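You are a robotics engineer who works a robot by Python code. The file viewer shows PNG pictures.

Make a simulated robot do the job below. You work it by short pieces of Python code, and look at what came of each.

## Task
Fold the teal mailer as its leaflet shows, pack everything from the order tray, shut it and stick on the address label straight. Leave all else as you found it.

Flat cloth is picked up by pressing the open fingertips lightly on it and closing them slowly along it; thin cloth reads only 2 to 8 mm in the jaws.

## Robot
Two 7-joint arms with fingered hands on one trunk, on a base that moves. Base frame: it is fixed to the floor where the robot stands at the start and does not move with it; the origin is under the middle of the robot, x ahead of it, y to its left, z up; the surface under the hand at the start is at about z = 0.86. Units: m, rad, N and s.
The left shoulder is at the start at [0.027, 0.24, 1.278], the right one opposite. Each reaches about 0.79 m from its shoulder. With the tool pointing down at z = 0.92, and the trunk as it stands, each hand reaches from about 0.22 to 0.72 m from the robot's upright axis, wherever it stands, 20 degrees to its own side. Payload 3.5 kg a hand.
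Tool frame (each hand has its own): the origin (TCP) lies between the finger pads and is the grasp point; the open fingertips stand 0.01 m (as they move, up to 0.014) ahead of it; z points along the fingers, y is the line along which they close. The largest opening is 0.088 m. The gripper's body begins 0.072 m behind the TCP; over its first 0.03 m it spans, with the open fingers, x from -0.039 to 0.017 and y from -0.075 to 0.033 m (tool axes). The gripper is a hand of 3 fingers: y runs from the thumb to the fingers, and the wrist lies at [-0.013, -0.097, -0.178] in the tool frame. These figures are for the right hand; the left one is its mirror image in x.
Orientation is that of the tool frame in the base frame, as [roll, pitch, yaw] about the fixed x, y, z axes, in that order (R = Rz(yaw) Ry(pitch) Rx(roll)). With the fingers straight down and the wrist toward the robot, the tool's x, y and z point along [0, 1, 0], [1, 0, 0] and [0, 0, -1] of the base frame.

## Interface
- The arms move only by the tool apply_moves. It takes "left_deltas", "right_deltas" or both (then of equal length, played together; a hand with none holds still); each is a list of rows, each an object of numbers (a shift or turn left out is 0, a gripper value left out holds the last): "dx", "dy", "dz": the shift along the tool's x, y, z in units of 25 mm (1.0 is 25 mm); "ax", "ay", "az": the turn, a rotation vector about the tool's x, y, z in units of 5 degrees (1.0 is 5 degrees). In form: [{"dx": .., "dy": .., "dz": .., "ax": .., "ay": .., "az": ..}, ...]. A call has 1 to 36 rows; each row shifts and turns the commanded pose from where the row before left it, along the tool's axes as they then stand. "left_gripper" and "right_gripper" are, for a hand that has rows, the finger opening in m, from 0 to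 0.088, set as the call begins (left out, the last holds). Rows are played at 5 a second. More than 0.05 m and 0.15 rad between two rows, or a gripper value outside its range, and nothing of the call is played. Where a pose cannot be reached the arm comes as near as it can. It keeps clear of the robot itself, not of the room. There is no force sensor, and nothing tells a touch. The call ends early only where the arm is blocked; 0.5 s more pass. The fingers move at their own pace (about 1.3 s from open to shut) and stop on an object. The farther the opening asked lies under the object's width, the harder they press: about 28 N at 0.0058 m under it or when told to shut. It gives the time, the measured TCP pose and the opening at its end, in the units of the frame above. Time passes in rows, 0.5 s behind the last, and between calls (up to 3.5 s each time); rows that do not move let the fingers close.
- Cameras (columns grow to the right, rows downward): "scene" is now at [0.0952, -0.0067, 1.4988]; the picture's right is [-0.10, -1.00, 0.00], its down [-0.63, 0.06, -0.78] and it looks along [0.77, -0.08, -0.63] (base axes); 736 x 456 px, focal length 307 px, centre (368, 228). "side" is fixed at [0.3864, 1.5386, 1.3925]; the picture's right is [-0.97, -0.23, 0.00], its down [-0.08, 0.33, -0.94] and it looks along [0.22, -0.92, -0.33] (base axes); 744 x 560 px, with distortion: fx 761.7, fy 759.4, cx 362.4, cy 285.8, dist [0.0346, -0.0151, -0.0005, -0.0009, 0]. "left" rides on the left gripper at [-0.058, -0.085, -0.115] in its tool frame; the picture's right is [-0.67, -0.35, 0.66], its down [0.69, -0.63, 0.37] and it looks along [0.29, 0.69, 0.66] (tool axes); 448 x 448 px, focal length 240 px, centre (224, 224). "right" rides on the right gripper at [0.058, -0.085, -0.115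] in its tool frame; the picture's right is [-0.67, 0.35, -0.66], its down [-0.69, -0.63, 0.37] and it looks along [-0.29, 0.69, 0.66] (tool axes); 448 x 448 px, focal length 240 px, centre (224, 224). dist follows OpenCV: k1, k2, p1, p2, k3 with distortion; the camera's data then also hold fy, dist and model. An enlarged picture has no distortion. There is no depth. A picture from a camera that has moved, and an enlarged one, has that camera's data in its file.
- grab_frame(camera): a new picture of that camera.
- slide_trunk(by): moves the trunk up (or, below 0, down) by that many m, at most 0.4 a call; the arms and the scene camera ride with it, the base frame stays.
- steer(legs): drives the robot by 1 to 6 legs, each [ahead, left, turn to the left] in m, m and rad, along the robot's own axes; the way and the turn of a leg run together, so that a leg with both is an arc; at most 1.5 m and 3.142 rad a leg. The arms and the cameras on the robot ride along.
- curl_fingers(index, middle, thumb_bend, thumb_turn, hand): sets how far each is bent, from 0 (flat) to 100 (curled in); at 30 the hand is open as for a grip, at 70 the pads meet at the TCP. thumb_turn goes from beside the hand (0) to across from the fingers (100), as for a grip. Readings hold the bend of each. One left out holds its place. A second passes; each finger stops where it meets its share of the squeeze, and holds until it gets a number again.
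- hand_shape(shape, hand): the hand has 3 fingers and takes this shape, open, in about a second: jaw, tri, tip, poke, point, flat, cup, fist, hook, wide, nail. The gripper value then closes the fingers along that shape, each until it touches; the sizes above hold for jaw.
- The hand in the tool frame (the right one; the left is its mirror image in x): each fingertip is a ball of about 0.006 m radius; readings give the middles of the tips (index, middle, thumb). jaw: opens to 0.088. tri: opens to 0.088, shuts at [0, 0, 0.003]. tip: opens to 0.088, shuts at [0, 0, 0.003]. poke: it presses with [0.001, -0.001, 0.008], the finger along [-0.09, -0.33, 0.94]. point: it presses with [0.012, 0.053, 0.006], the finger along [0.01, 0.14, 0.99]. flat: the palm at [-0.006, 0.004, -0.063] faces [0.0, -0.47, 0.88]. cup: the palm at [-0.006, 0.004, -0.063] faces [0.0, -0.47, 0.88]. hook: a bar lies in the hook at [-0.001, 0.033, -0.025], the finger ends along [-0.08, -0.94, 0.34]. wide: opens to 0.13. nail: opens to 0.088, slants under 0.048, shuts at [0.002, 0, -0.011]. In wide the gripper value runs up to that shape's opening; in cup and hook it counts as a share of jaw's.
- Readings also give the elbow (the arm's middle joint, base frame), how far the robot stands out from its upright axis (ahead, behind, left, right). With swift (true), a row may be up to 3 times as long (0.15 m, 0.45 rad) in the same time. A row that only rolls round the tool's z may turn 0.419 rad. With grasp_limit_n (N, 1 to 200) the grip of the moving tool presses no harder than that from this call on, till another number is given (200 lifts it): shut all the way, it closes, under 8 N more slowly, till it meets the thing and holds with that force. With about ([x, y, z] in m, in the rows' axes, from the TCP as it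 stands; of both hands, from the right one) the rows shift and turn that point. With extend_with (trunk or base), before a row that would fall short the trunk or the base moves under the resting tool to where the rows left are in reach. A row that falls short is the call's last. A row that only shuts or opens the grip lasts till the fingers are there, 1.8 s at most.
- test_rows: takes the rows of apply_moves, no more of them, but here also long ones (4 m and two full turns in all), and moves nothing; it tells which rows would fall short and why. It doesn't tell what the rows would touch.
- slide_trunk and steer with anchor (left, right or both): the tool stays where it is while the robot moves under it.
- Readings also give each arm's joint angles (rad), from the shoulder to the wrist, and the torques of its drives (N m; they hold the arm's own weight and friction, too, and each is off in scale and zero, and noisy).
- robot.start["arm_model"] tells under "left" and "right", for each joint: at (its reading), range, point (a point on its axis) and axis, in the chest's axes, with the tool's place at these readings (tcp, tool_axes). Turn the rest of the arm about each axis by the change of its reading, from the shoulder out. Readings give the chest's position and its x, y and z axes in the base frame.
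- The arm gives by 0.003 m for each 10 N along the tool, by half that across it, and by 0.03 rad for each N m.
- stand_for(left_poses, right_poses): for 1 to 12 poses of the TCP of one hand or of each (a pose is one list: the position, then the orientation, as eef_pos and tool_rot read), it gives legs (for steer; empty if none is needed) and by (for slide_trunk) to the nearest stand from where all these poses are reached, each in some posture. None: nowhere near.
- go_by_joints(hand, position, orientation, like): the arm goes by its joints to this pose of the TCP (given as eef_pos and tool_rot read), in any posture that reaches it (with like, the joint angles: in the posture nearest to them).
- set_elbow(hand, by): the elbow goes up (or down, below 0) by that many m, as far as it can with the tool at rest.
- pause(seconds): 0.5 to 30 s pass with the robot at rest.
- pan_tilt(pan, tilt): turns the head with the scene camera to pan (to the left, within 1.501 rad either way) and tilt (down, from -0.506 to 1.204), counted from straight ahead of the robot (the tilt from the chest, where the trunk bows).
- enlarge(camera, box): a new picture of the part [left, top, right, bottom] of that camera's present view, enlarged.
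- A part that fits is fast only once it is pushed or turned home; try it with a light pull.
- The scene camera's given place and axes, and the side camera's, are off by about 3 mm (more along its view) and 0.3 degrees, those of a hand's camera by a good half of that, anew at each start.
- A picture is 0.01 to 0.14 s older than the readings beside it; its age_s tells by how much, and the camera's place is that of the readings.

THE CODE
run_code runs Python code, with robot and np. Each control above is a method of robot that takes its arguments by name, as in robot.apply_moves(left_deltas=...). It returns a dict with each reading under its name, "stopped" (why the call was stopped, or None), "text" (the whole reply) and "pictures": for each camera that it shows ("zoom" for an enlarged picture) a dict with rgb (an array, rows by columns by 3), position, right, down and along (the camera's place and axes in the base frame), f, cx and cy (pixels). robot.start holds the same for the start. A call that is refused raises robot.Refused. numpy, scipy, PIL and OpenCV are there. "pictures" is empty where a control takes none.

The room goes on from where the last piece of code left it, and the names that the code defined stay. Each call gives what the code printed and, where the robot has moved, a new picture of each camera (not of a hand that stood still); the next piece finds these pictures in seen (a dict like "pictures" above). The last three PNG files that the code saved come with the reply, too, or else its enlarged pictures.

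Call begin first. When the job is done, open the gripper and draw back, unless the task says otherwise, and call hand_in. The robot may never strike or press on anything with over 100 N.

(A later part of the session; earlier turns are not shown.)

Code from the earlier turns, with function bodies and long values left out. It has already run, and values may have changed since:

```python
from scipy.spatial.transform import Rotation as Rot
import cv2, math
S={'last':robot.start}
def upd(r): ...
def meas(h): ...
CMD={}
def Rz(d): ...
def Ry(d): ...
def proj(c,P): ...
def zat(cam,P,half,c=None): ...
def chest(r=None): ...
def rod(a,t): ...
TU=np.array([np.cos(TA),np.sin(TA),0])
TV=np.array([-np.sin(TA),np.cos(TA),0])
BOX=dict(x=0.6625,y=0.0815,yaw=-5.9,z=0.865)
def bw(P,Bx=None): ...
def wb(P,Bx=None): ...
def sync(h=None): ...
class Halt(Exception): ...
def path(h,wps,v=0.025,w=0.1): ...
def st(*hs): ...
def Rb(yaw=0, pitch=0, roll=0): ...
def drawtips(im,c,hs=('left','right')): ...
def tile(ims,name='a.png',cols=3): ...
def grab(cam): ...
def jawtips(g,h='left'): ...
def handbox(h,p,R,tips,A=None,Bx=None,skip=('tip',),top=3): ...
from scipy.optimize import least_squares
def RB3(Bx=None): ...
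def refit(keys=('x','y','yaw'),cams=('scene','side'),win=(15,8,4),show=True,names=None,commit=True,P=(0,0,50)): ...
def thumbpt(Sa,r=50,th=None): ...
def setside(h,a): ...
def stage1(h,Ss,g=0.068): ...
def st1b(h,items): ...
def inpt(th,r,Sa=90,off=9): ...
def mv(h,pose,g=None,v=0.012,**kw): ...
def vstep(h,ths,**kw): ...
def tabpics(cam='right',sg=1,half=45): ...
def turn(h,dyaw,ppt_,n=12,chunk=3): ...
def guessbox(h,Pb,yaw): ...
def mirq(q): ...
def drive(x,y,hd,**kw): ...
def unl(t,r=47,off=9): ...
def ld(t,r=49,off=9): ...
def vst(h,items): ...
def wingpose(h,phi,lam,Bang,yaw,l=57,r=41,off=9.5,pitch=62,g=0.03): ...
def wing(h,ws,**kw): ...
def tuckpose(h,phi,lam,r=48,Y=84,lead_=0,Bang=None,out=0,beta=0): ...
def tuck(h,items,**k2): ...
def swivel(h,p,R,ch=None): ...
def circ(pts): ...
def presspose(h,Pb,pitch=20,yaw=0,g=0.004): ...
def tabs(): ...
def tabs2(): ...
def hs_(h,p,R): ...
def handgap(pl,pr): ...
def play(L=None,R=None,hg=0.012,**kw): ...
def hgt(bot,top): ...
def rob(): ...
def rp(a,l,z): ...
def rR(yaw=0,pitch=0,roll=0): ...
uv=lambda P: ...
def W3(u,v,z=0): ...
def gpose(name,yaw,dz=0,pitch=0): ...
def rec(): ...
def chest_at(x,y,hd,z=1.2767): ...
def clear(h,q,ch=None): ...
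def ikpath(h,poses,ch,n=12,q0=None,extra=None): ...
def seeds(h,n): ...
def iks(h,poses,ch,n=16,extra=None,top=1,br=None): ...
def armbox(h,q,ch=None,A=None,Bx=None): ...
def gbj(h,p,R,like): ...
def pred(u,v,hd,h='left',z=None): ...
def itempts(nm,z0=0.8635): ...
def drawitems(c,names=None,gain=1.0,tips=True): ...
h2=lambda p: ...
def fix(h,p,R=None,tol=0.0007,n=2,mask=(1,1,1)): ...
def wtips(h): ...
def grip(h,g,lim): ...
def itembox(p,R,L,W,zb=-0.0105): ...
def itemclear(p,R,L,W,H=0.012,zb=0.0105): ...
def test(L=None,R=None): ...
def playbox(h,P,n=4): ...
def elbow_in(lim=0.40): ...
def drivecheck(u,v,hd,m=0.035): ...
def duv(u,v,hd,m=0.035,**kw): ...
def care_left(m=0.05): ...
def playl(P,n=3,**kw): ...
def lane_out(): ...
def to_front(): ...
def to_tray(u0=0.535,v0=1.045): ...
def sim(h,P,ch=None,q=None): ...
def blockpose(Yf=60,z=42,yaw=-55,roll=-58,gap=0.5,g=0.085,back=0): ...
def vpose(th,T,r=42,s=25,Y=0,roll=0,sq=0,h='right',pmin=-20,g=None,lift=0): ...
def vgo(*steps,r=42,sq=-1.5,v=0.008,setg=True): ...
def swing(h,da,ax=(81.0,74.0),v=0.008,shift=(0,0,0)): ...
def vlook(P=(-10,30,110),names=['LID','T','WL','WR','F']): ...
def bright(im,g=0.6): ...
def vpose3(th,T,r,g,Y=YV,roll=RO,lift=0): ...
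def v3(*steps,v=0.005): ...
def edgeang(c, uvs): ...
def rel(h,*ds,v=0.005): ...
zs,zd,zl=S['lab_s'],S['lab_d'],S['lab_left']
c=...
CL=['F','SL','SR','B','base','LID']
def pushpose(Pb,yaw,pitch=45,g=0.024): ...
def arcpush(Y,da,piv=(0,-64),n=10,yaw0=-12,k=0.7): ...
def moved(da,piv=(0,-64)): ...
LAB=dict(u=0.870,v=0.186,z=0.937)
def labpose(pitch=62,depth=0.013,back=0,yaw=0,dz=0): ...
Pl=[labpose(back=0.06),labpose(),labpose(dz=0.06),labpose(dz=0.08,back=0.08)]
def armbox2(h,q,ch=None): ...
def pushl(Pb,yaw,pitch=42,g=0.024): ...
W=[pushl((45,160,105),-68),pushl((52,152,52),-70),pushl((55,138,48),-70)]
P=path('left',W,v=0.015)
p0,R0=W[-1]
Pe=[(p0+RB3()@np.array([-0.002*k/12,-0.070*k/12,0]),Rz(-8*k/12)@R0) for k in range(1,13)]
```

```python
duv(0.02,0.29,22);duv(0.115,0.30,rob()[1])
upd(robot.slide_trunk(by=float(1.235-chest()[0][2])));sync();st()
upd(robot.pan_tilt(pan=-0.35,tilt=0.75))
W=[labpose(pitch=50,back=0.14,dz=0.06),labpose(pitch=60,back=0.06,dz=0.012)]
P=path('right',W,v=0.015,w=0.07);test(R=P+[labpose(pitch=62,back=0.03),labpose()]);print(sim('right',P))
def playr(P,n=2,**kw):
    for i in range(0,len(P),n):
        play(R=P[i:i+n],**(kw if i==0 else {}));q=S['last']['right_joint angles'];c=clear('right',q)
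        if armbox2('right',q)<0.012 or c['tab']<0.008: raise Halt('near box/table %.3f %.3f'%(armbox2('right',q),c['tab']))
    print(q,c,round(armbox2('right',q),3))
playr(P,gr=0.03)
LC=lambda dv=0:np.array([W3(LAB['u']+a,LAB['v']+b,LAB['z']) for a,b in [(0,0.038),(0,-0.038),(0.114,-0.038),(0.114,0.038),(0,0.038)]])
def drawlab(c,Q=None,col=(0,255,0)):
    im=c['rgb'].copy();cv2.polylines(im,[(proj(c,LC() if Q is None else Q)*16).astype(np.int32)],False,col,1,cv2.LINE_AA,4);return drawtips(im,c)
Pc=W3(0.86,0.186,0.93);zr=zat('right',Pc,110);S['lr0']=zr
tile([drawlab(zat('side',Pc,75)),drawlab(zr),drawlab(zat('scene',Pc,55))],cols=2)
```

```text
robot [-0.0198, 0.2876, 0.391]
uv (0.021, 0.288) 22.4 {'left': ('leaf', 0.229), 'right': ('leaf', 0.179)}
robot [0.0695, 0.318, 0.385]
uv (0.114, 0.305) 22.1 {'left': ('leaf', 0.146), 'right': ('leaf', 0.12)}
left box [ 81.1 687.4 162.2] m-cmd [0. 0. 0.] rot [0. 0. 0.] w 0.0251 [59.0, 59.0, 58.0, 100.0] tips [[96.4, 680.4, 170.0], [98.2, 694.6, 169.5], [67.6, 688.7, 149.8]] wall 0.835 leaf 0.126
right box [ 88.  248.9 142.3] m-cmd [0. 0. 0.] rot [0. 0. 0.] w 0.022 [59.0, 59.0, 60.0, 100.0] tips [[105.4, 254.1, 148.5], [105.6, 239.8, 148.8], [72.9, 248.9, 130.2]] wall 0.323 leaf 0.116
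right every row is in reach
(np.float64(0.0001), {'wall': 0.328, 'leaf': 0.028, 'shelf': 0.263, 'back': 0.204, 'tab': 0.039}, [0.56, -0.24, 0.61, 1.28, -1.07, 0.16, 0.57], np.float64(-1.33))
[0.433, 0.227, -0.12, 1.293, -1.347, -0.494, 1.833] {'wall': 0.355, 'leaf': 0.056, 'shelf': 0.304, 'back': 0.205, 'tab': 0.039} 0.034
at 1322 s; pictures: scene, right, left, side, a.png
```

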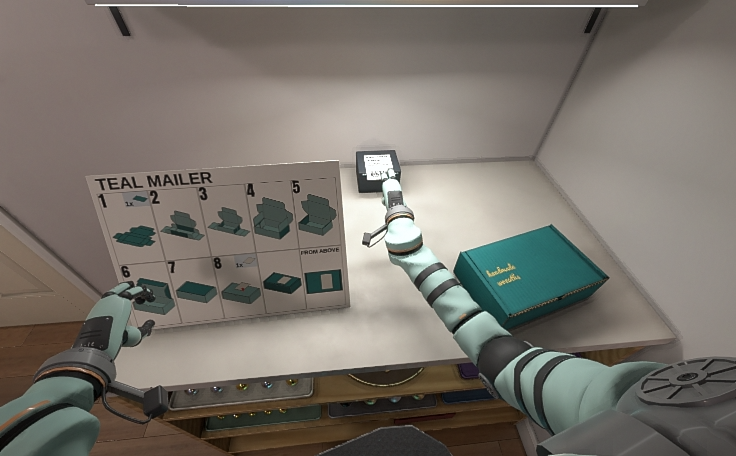

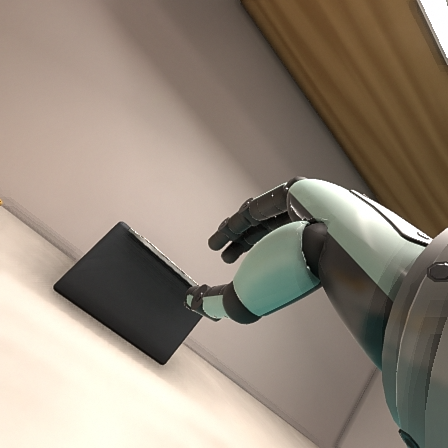

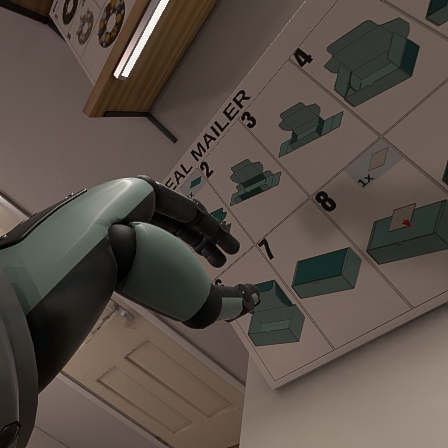

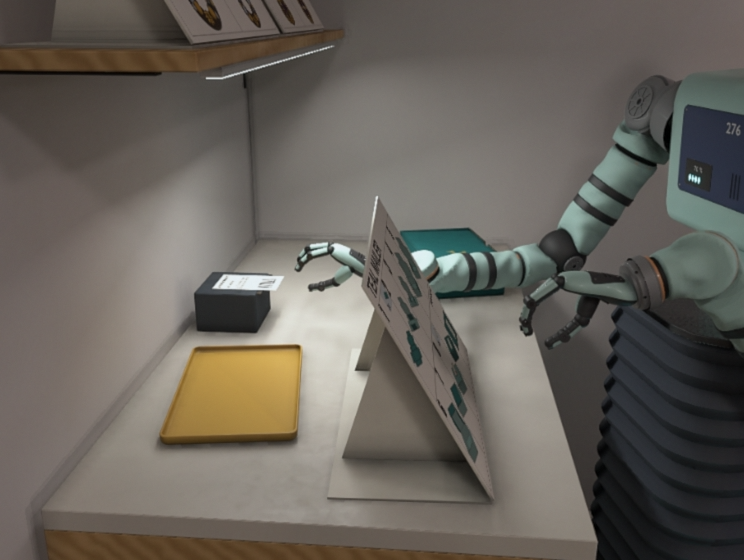

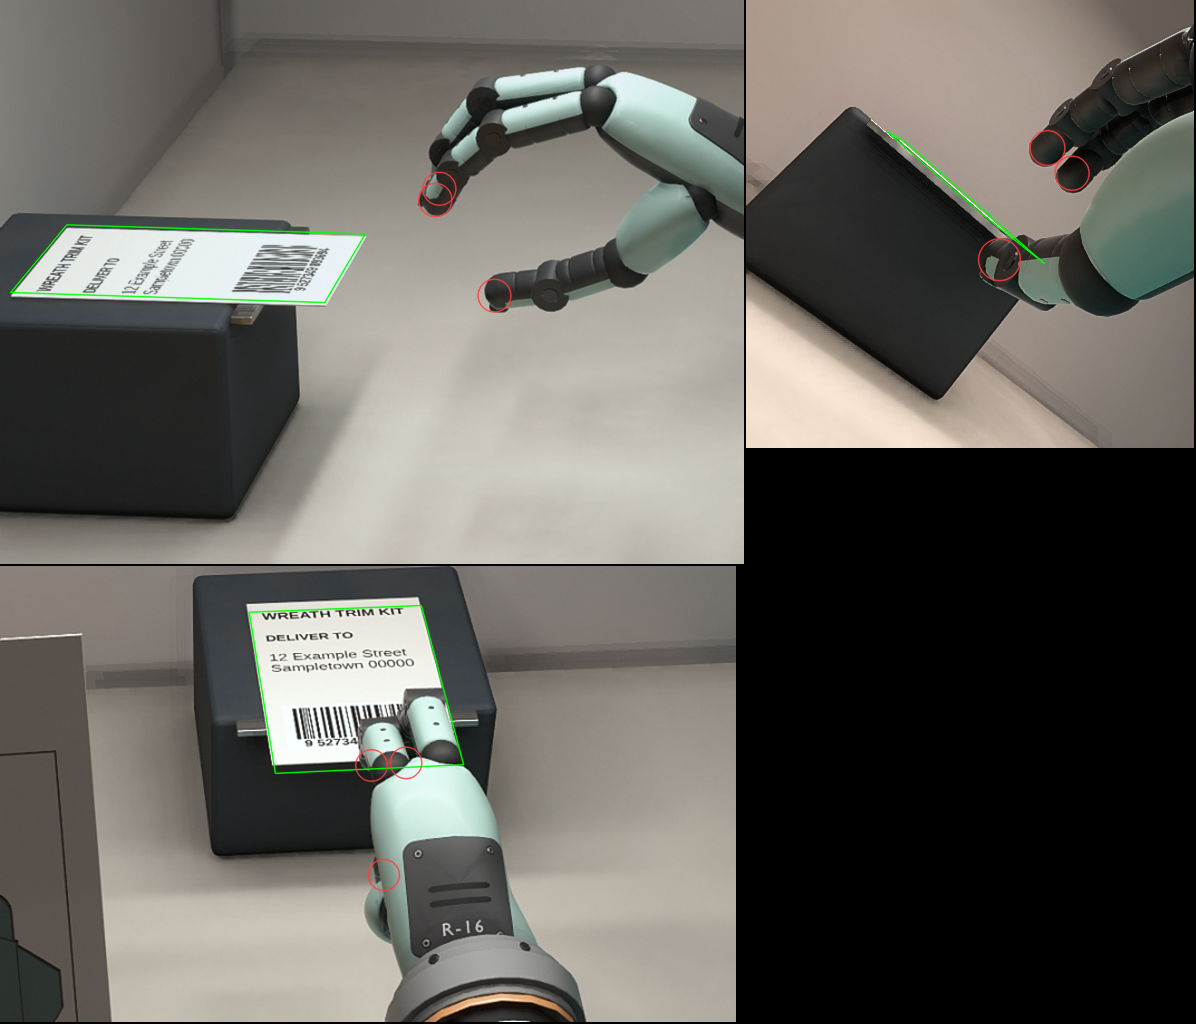

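```python
LAB['z']=0.9365
pre=labpose(pitch=63,depth=0.016,back=0.035);playr(path('right',[pre],v=0.008),gr=0.02);fix('right',*pre)
off=CMD['right'][0]-pre[0];Rc=CMD['right'][1]
tg=labpose(pitch=63,depth=0.016)
playr(path('right',[(tg[0]+off,Rc)],v=0.006));fix('right',*tg)
T_=wtips('right');print([(round(float(t@TU),4),round(float(t@TV),4),round(float(t[2]),4)) for t in T_],S['last']['right_width'])
Pc=W3(0.875,0.186,0.935)
tile([drawlab(zat('side',Pc,62)),bright(zat('right',Pc,80)['rgb'],0.7)],cols=2)
```

```text
[0.555, 0.278, -0.218, 1.033, -1.6, -0.613, 2.272] {'wall': 0.357, 'leaf': 0.052, 'shelf': 0.317, 'back': 0.176, 'tab': 0.016} 0.028
[0.702, 0.305, -0.286, 0.789, -1.669, -0.653, 2.491] {'wall': 0.369, 'leaf': 0.063, 'shelf': 0.316, 'back': 0.143, 'tab': 0.016} 0.036
[(0.8929, 0.192, 0.9502), (0.8934, 0.1782, 0.9509), (0.8785, 0.1873, 0.922)] 0.0187
at 1328 s; pictures: scene, right, side, a.png
```

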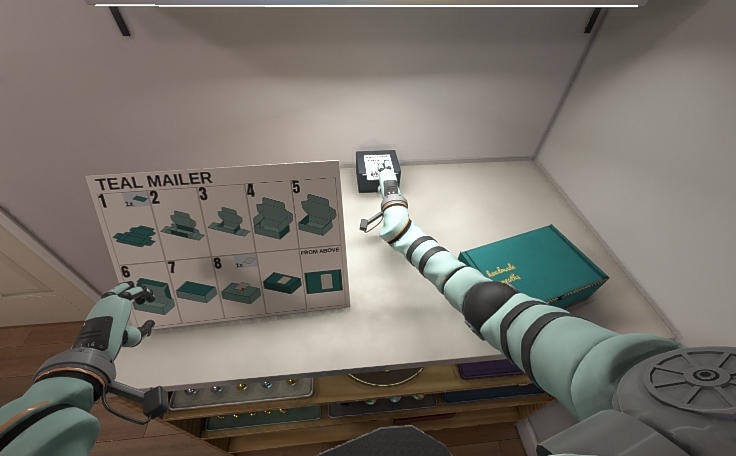

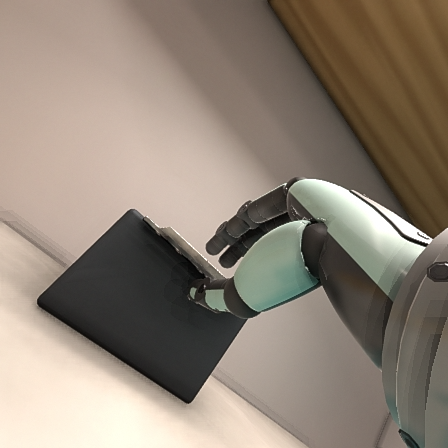

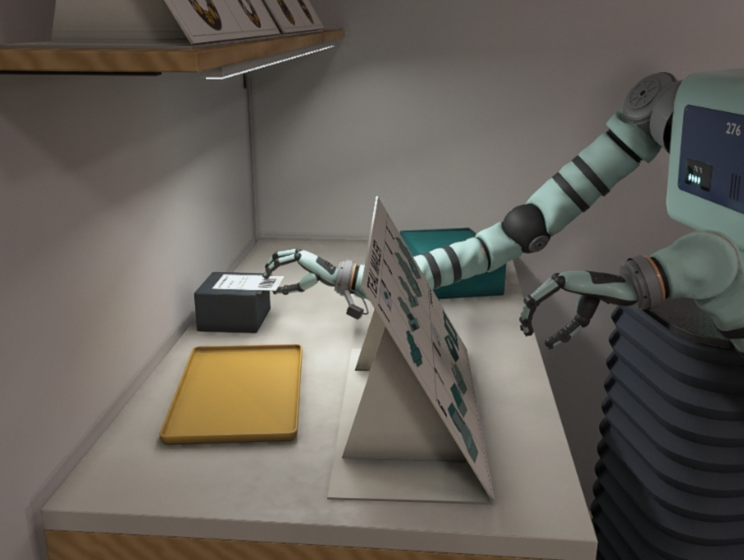

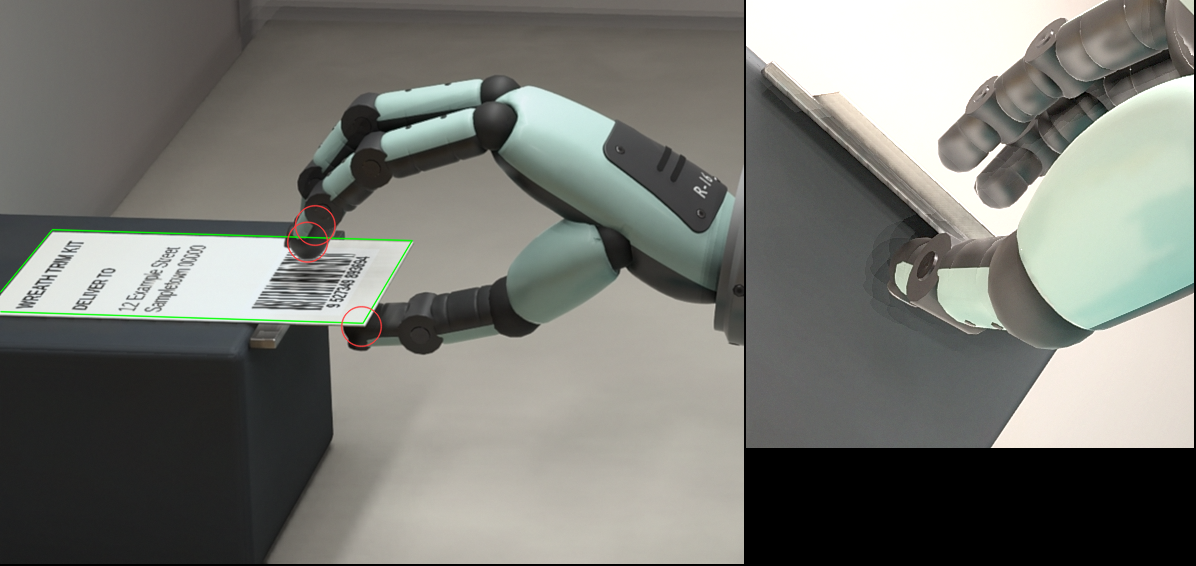

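```python
play(R=[CMD['right']]*4,gr=0.0,grasp_limit_n=6)
def tipsuv(h='right'): print([(round(float(t@TU),4),round(float(t@TV),4),round(float(t[2]),4)) for t in wtips(h)],S['last'][h+'_width'],S['last'][h+'_bend'])
tipsuv()
play(R=[CMD['right']]*3);tipsuv()
tile([drawlab(zat('side',Pc+TU*0.02,62)),bright(zat('right',Pc,80)['rgb'],0.7)],cols=2)
```

```text
[(0.8882, 0.1932, 0.9422), (0.8883, 0.1781, 0.9429), (0.8832, 0.1875, 0.9327)] 0.0 [70.0, 69.0, 70.0, 100.0]
[(0.8881, 0.1931, 0.9418), (0.8888, 0.1778, 0.9419), (0.8831, 0.1875, 0.9318)] 0.0 [70.0, 70.0, 70.0, 100.0]
at 1330 s; pictures: scene, right, side, a.png
```

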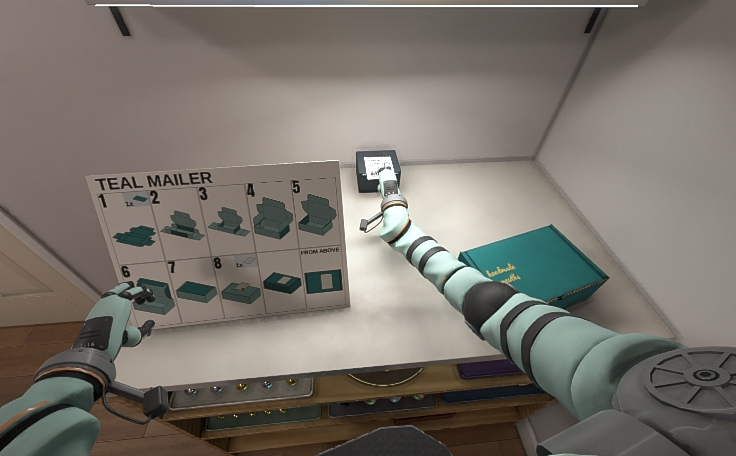

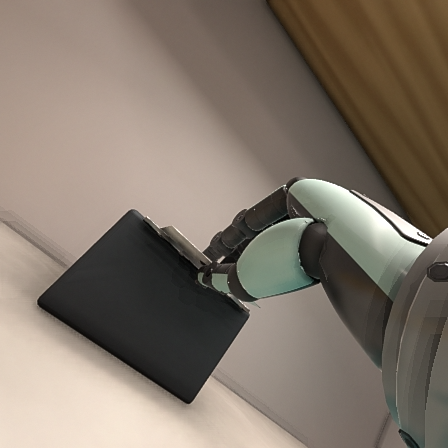

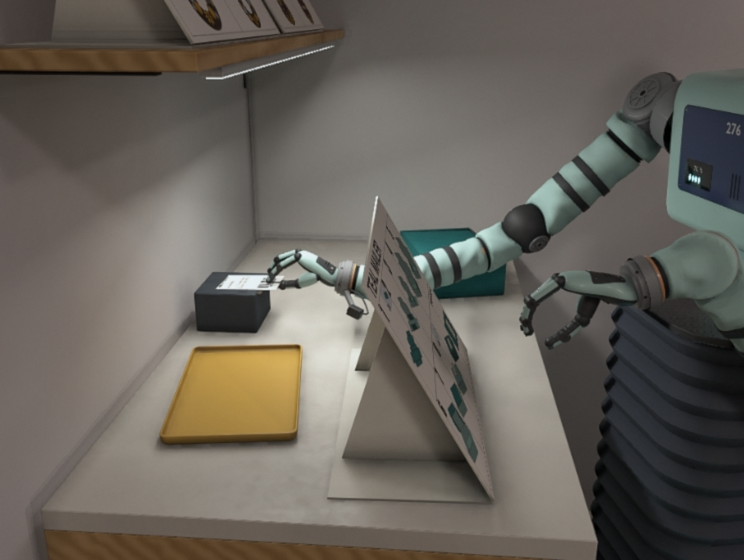

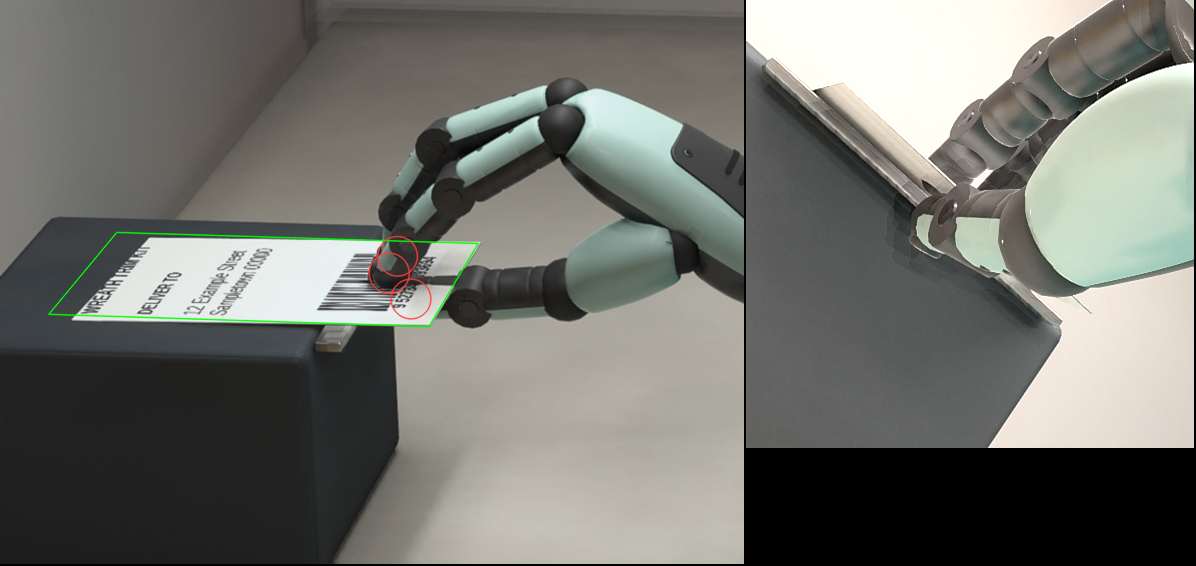

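```python
p,R=CMD['right'];Rp=lambda d:rod(-TV,np.radians(d))
W=[(p+[0,0,0.010],R),(p+[0,0,0.025],Rp(3)@R)]
playr(path('right',W,v=0.004,w=0.04));tipsuv()
a=zat('side',Pc+TU*0.02+[0,0,0.02],70)['rgb']
W=[(p+[0,0,0.055]-TU*0.003,Rp(9)@R),(p+[0,0,0.08]-TU*0.02,Rp(12)@R)]
playr(path('right',W,v=0.006,w=0.04));tipsuv()
tile([a,zat('side',Pc+TU*0.02+[0,0,0.04],70)['rgb'],zat('scene',Pc+[0,0,0.04],60)['rgb'],bright(grab('right')['rgb'],0.7)],cols=2)
```

```text
[0.686, 0.318, -0.278, 0.864, -1.663, -0.663, 2.457] {'wall': 0.363, 'leaf': 0.063, 'shelf': 0.293, 'back': 0.144, 'tab': 0.029} 0.036
[(0.888, 0.1924, 0.964), (0.888, 0.1773, 0.9654), (0.8831, 0.1873, 0.9564)] 0.0 [70.0, 70.0, 70.0, 100.0]
[0.614, 0.344, -0.265, 1.077, -1.672, -0.728, 2.428] {'wall': 0.347, 'leaf': 0.059, 'shelf': 0.239, 'back': 0.164, 'tab': 0.054} 0.028
[(0.8681, 0.1928, 1.0214), (0.8673, 0.179, 1.0225), (0.8644, 0.1878, 1.013)] 0.0001 [71.0, 71.0, 70.0, 100.0]
at 1338 s; pictures: scene, right, side, a.png
```

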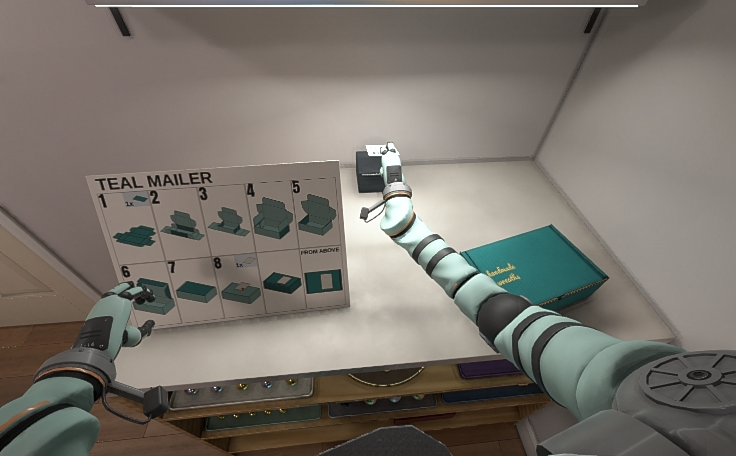

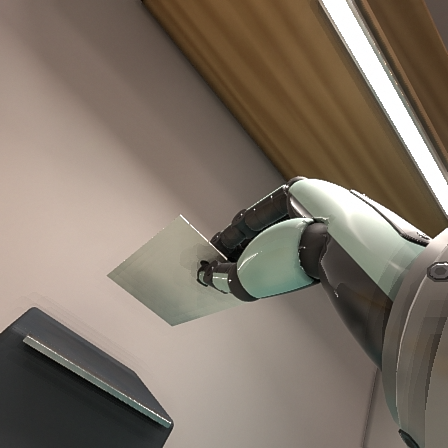

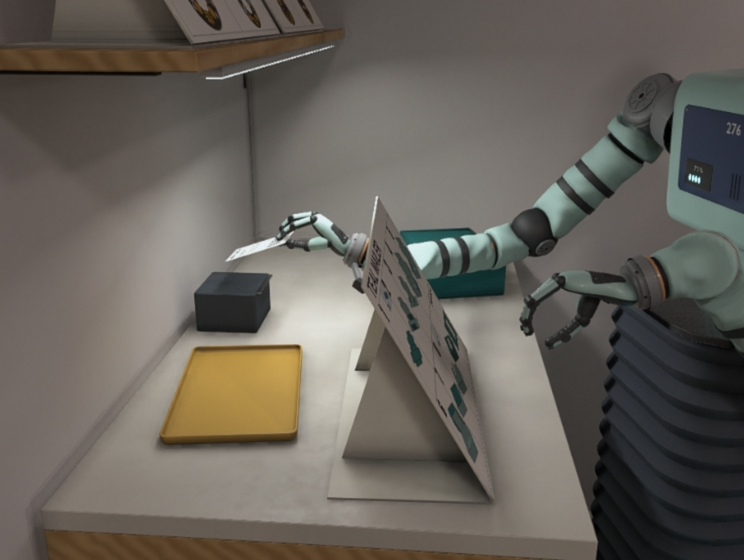

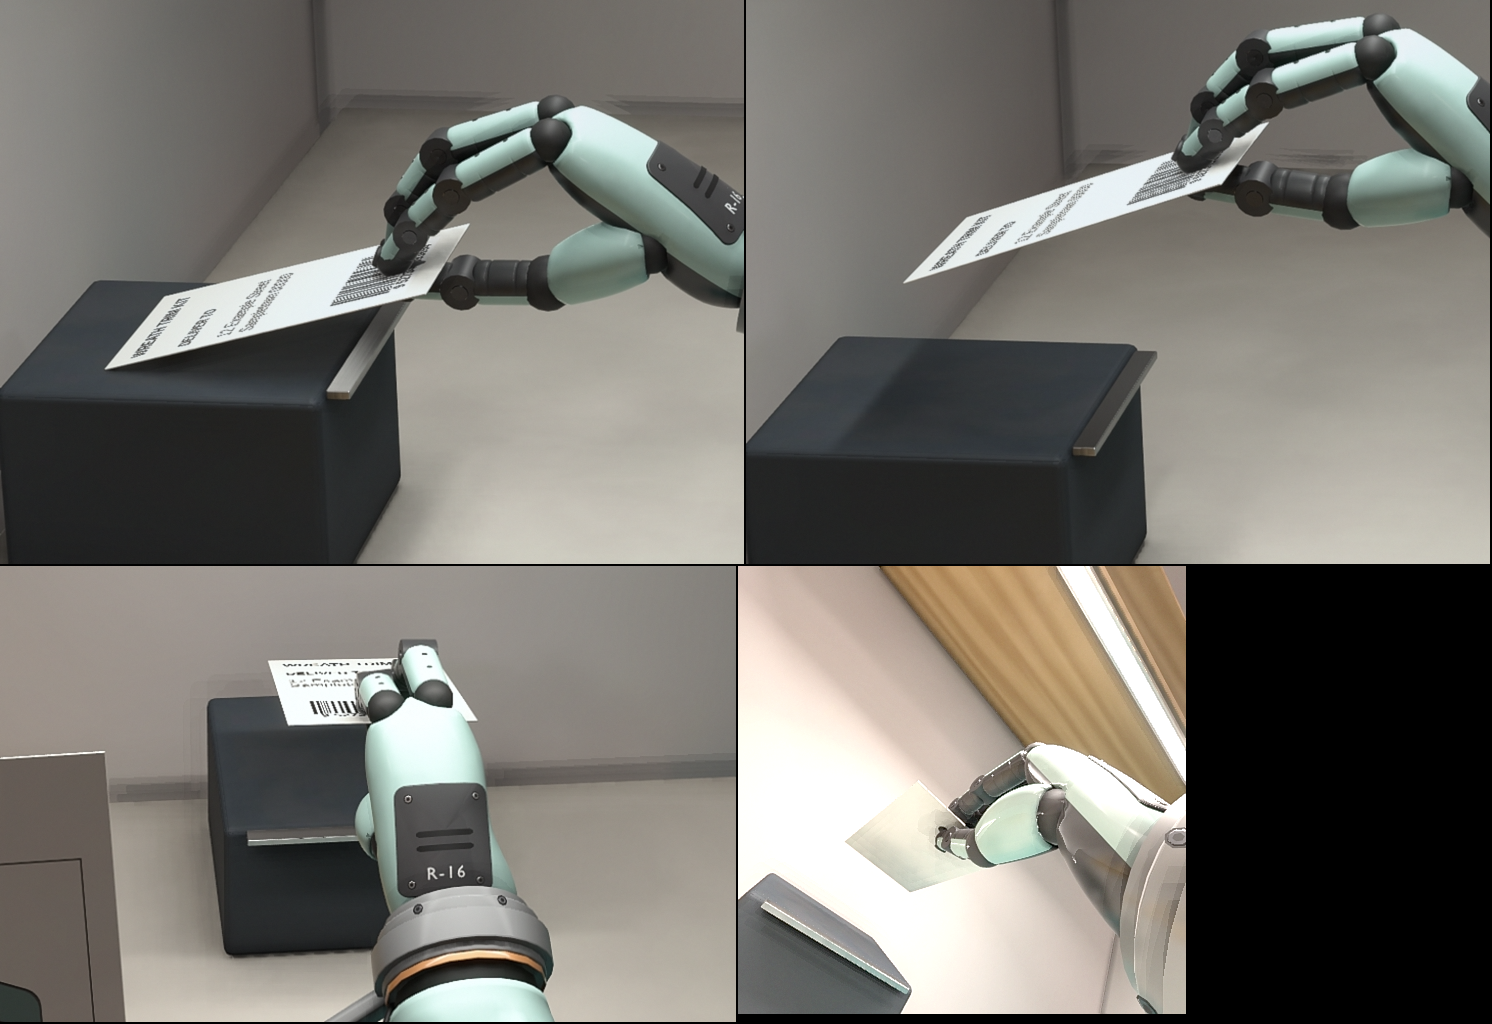

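```python
upd(robot.slide_trunk(by=0.04));sync()
duv(-0.06,0.30,rob()[1]);tipsuv()
p,R=meas('right');c=p+R@[0,-0.004,0.045]
zd=zat('side',c,62);zs=zat('scene',c,50);zr=zat('right',c,80);S['lz']=(zd,zs,zr)
tile([zd['rgb'],zs['rgb'],zr['rgb']],cols=2)
```

```text
Traceback (most recent call last):
  File "code238", line 2, in <module>
    duv(-0.06,0.30,rob()[1]);tipsuv()
    ~~~^^^^^^^^^^^^^^^^^^^^^
  File "code199", line 18, in duv
    if not kw: drivecheck(u,v,hd,m)
               ~~~~~~~~~~^^^^^^^^^^
  File "code199", line 14, in drivecheck
    if mn<m and mn<cs[0][k]-0.003: raise Halt('drive: %s %s %.3f'%(h,k,mn))
                                   ^^^^^^^^^^^^^^^^^^^^^^^^^^^^^^^^^^^^^^^^
Halt: drive: right leaf 0.031
at 1339 s; pictures: scene, right, left, side
```

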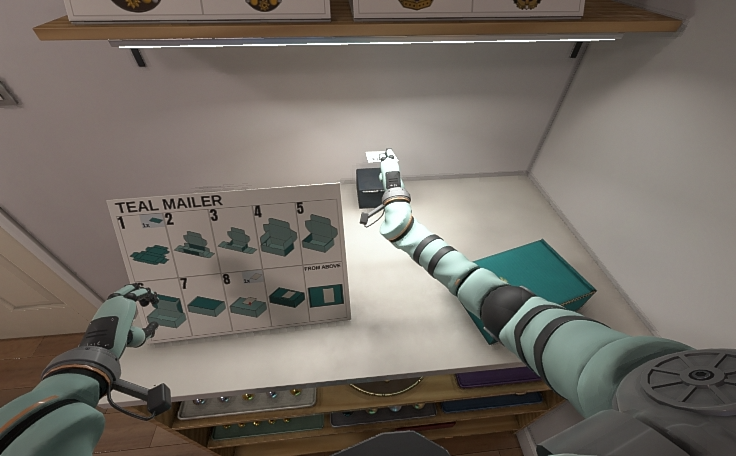

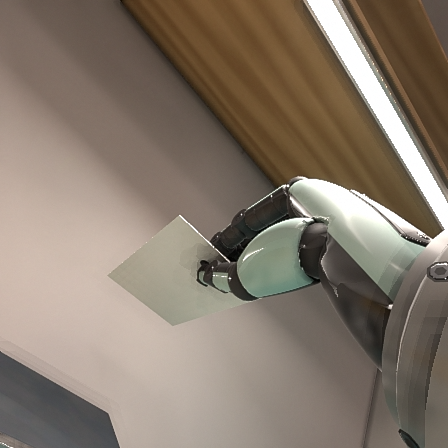

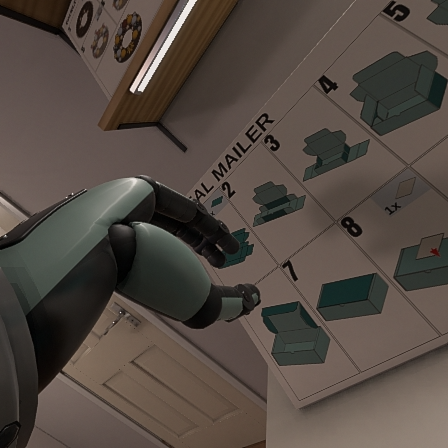

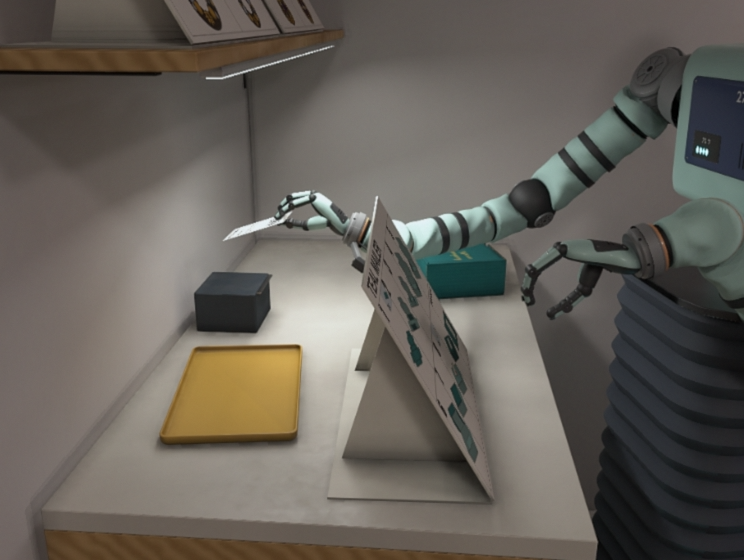

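```python
p,R=meas('right');c=p+R@[0,-0.004,0.045]
zd=zat('side',c,62);zs=zat('scene',c,50);zr=zat('right',c,80);S['lz']=(zd,zs,zr);S['lz_pose']=(p,R)
tile([zd['rgb'],zs['rgb'],zr['rgb']],cols=2)
duv(0.08,0.265,rob()[1]);duv(-0.08,0.25,rob()[1]);tipsuv()
```

```text
robot [0.045, 0.2704, 0.392]
uv (0.083, 0.261) 22.5 {'left': ('leaf', 0.176), 'right': ('leaf', 0.089)}
robot [-0.1138, 0.2433, 0.394]
uv (-0.078, 0.257) 22.6 {'left': ('tab', 0.291), 'right': ('tab', 0.093)}
[(0.6711, 0.1439, 1.0589), (0.6709, 0.1288, 1.0606), (0.6674, 0.1389, 1.0505)] 0.0001 [71.0, 70.0, 70.0, 100.0]
at 1342 s; pictures: scene, right, left, side, a.png
```

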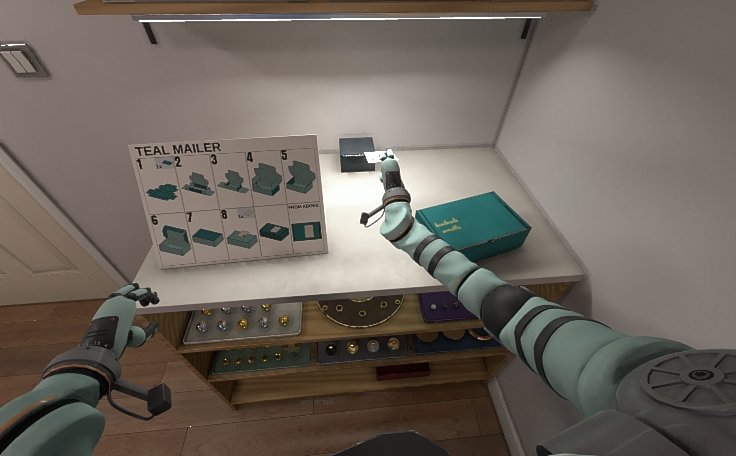

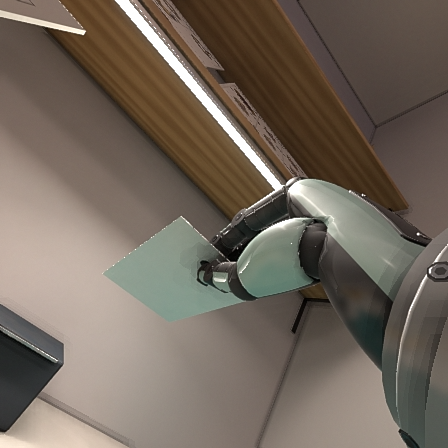

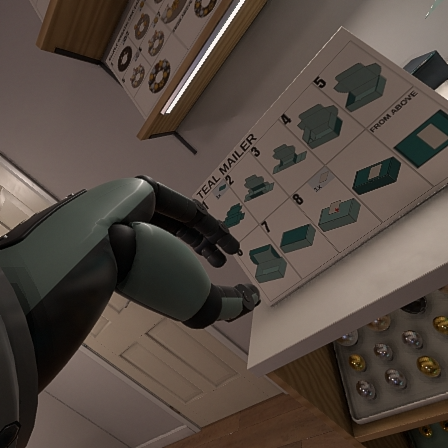

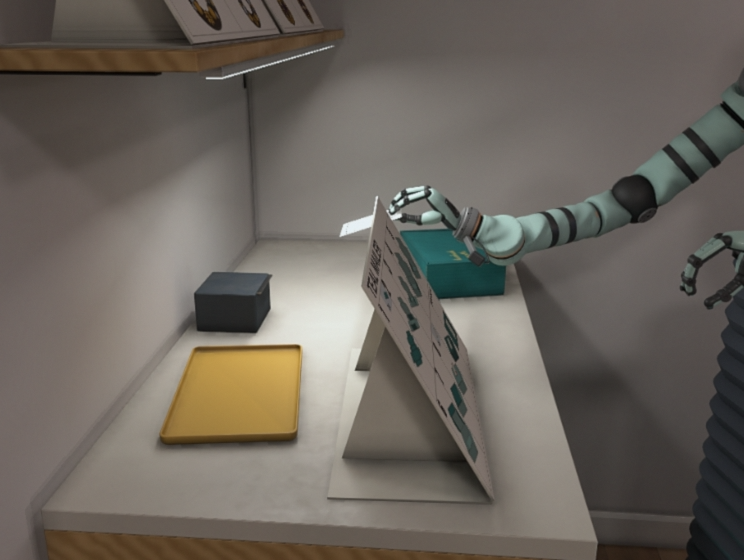

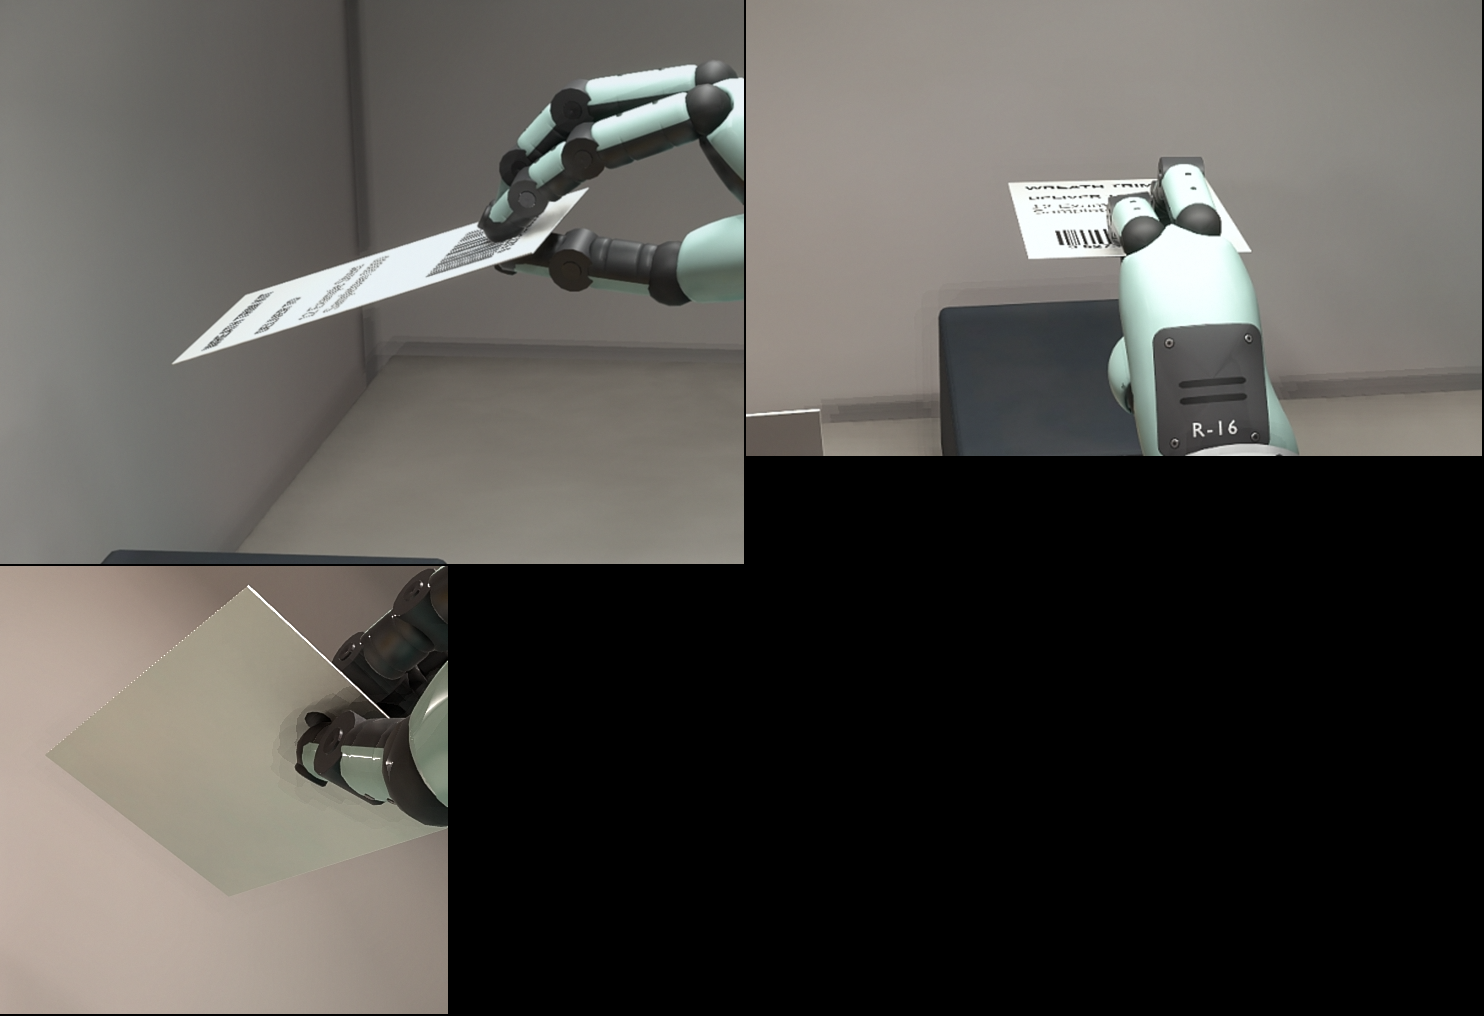

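```python
LCN={'FL':(57,38),'FR':(57,-38),'NL':(-57,38),'NR':(-57,-38)}
def labfit(obs,pose,x0=None,prior=0.0):
    p,R=pose;R0=np.array([[0,1,0],[0,0,1],[1,0,0]],float)  # label axes in the tool frame
    def T(x): return x[:3]/1000,Rot.from_rotvec(np.radians(x[3:])).as_matrix()@R0
    x0=np.array([0,-4,44,0,0,0.]) if x0 is None else x0
    def res(x):
        t,Q=T(x);r=[]
        for c,d,w in obs:
            for k,u in d.items():
                Pw=p+R@(t+Q@np.r_[LCN[k],0]/1000);dep=(Pw-c['position'])@c['along'];r+=list((proj(c,Pw)[0]-u)*dep/c['f']*1000*w)
        return np.r_[r,(x-x0)*prior]
    o=least_squares(res,x0);print('label in tool',o.x.round(1),'res',o.fun[:-6].round(1));return o.x,T(o.x)
zd,zs,zr=S['lz']
xl,LT=labfit([(zd,{'FL':(173,364),'FR':(245,294),'NL':(531,256),'NR':(588,188)},0.5),(zs,{'FL':(262,183),'NL':(282,258),'NR':(504,251)},0.2),(zr,{'NL':(248,20),'FL':(46,189),'FR':(229,330)},1)],S['lz_pose'])
def labworld(pose=None,LT_=None):
    p,R=pose or meas('right');t,Q=LT_ or LT;return np.array([p+R@(t+Q@np.r_[LCN[k],0]/1000) for k in ('NL','NR','FR','FL','NL')])
ZL=72.0
def placepose(tilt,dz=0,XF=58,YC=-19.5,dyaw=0):
    t,Q=LT;Rl=RB3()@Rz(dyaw)@Ry(tilt);c=bw((XF,YC,ZL+dz))-Rl@np.array([0.057,0,0]);R=Rl@Q.T;return c-R@t,R
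Rn=np.array([[0.005,0.006,0.003],[-0.009,0.006,0.003],[0,-0.006,0.003]])
for tl in (20,15,12):
    p,R=placepose(tl);print(tl,wb(p).round(),'wrist',wb(p+R@[-0.013,-0.097,-0.178]).round(),'cam',wb(p+R@[0.058,-0.085,-0.115]).round(),handbox('right',p,R,Rn,skip=(),top=4))
def pinpose(X,Y,z,yaw=-70,pitch=20,g=0.03):
    R=Rb(yaw,pitch,0);t=np.array(jawtips(g,'left'));return bw((X,Y,z))-R@t[:2].mean(0),R
for u0,v0,hd,z in [(0.03,0.12,0,1.22),(0.03,0.12,0,1.28),(0.05,0.10,-5,1.25),(0.0,0.12,-8,1.22)]:
    P0=W3(u0,v0);ch=chest_at(P0[0],P0[1],hd,z)
    r=iks('right',[placepose(18,40),placepose(18)],ch,n=14);print((u0,v0,hd,z),'R',r and (r[0],r[1]['wall'],r[1]['tab'],r[2],r[4]))
    for yaw,pt in ((-70,10),(-60,0),(-75,-10)):
        pp=pinpose(50,-19,82,yaw,pt);r=iks('left',[pp],ch,n=12,br=-1);print('    L',(yaw,pt),r and (r[0],r[1]['leaf'],r[2],r[4]),round(handgap(pp,placepose(18)),3))
```

```text
label in tool [-0.  -0.9 41.7  3.9 -1.8  0.5] res [-0.3 -0.2 -0.  -0.  -0.  -0.6 -0.  -0.1 -0.3  0.7 -0.3  0.6 -0.1  0.7 -0.   0.1 -0.2 -0.1  0.2  0.1]
20 [-35. -21. 104.] wrist [-233.  -40.   60.] cam [-171.   33.   54.] [('F:thumb', 10), ('T:thumb', 14), ('LID:thumb', 14), ('LID:tdist', 18)]
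15 [-38. -21.  96.] wrist [-231.  -40.   35.] cam [-169.   33.   34.] [('F:thumb', -2), ('T:thumb', 3), ('LID:thumb', 3), ('LID:tdist', 9)]
12 [-39. -21.  91.] wrist [-228.  -40.   20.] cam [-166.   33.   22.] [('F:thumb', -8), ('LID:thumb', -3), ('T:thumb', -3), ('LID:tdist', 3)]
(0.03, 0.12, 0, 1.22) R (0.06, 0.111, 0.03, 0.38, [0.11, -0.03, 0.12, 1.63, -1.17, 0.69, 0.91])
    L (-70, 10) (0.116, 0.19, 0.46, [1.13, 0.06, -0.69, 0.97, 1.01, -1.04, 0.29]) 0.063
    L (-60, 0) (0.097, 0.219, 0.39, [1.26, -0.01, -0.72, 0.82, 1.0, -1.23, 0.57]) 0.051
    L (-75, -10) None 0.065
(0.03, 0.12, 0, 1.28) R (0.06, 0.087, 0.03, 0.66, [0.15, 0.26, -0.24, 1.33, -0.26, 0.72, 0.2])
    L (-70, 10) (0.121, 0.22, 0.49, [1.42, 0.08, -1.7, 0.66, 1.81, -0.38, 0.13]) 0.063
    L (-60, 0) (0.077, 0.26, 0.31, [1.47, -0.09, -1.73, 0.38, 1.94, -0.66, 0.31]) 0.051
    L (-75, -10) None 0.065
(0.05, 0.1, -5, 1.25) R (0.06, 0.111, 0.03, 0.33, [0.1, -0.07, 0.02, 1.49, 2.44, -0.76, -2.03])
    L (-70, 10) (0.152, 0.168, 0.81, [1.2, 0.41, -1.23, 1.23, 1.08, -0.76, 0.68]) 0.063
    L (-60, 0) (0.157, 0.194, 0.74, [1.34, 0.33, -1.33, 1.13, 1.24, -0.98, 0.92]) 0.051
    L (-75, -10) (0.159, 0.223, 0.64, [1.55, 0.24, -1.66, 0.8, 2.01, -0.9, 0.26]) 0.065
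(0.0, 0.12, -8, 1.22) R (0.06, 0.111, 0.03, 0.33, [0.32, -0.07, 0.06, 1.37, -1.16, 0.73, 0.83])
    L (-70, 10) (0.152, 0.182, 0.78, [1.24, 0.38, -1.07, 1.05, 1.22, -0.83, 0.46]) 0.063
    L (-60, 0) (0.157, 0.211, 0.67, [1.32, 0.27, -1.04, 0.91, 1.25, -1.1, 0.69]) 0.051
    L (-75, -10) (0.047, 0.258, 0.19, [1.56, 0.04, -1.29, 0.22, 2.0, -1.14, -0.05]) 0.065
at 1342 s; pictures: none, as the robot has not moved
```

```python
p,R=CMD['right'];P=path('right',[(W3(0.50,0.09,1.06),R)],v=0.015);test(R=P);playr(P)
duv(-0.08,0.257,0)
P0=W3(0.03,0.12);pp,Rp_=placepose(20,55);o,hd=rob()
P=path('right',[(o+Rz(hd)@(pp-P0),Rz(hd)@Rp_)],v=0.015,w=0.06);test(R=P);playr(P)
upd(robot.hand_shape(shape='poke',hand='left'));print(S['last']['left_fingertips'],S['last']['left_bend'])
mv('left',(rp(0.44,0.12,1.06),rR(-30,25,0)),v=0.02)
duv(-0.04,0.125,0);duv(0.03,0.12,0)
upd(robot.pan_tilt(pan=-0.15,tilt=0.85))
refit(('x','y','yaw'),names=CL,P=(0,0,60),win=(8,5,3));st();print(S['last']['right_joint angles'],S['last']['stands out'])
```

```text
right every row is in reach
[0.072, 0.456, -0.293, 1.827, -1.377, -0.777, 2.056] {'wall': 0.206, 'leaf': 0.237, 'shelf': 0.371, 'back': 0.524, 'tab': 0.129} 0.102
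robot [-0.1152, 0.238, -0.006]
uv (-0.081, 0.252) -0.3 {'left': ('leaf', 0.25), 'right': ('tab', 0.168)}
right every row is in reach
[0.316, 0.721, -0.719, 1.644, -1.817, -0.688, 2.88] {'wall': 0.113, 'leaf': 0.334, 'shelf': 0.461, 'back': 0.609, 'tab': 0.148} 0.142
[[-0.0009, 0.0039, 0.0032], [0.0076, -0.0026, -0.0369], [-0.0092, 0.0017, -0.0322]] [70.0, 91.0, 100.0, 94.0]
Traceback (most recent call last):
  File "code241", line 7, in <module>
    duv(-0.04,0.125,0);duv(0.03,0.12,0)
    ~~~^^^^^^^^^^^^^^^
  File "code199", line 18, in duv
    if not kw: drivecheck(u,v,hd,m)
               ~~~~~~~~~~^^^^^^^^^^
  File "code199", line 14, in drivecheck
    if mn<m and mn<cs[0][k]-0.003: raise Halt('drive: %s %s %.3f'%(h,k,mn))
                                   ^^^^^^^^^^^^^^^^^^^^^^^^^^^^^^^^^^^^^^^^
Halt: drive: right wall -0.015
at 1359 s; pictures: scene, right, left, side
```

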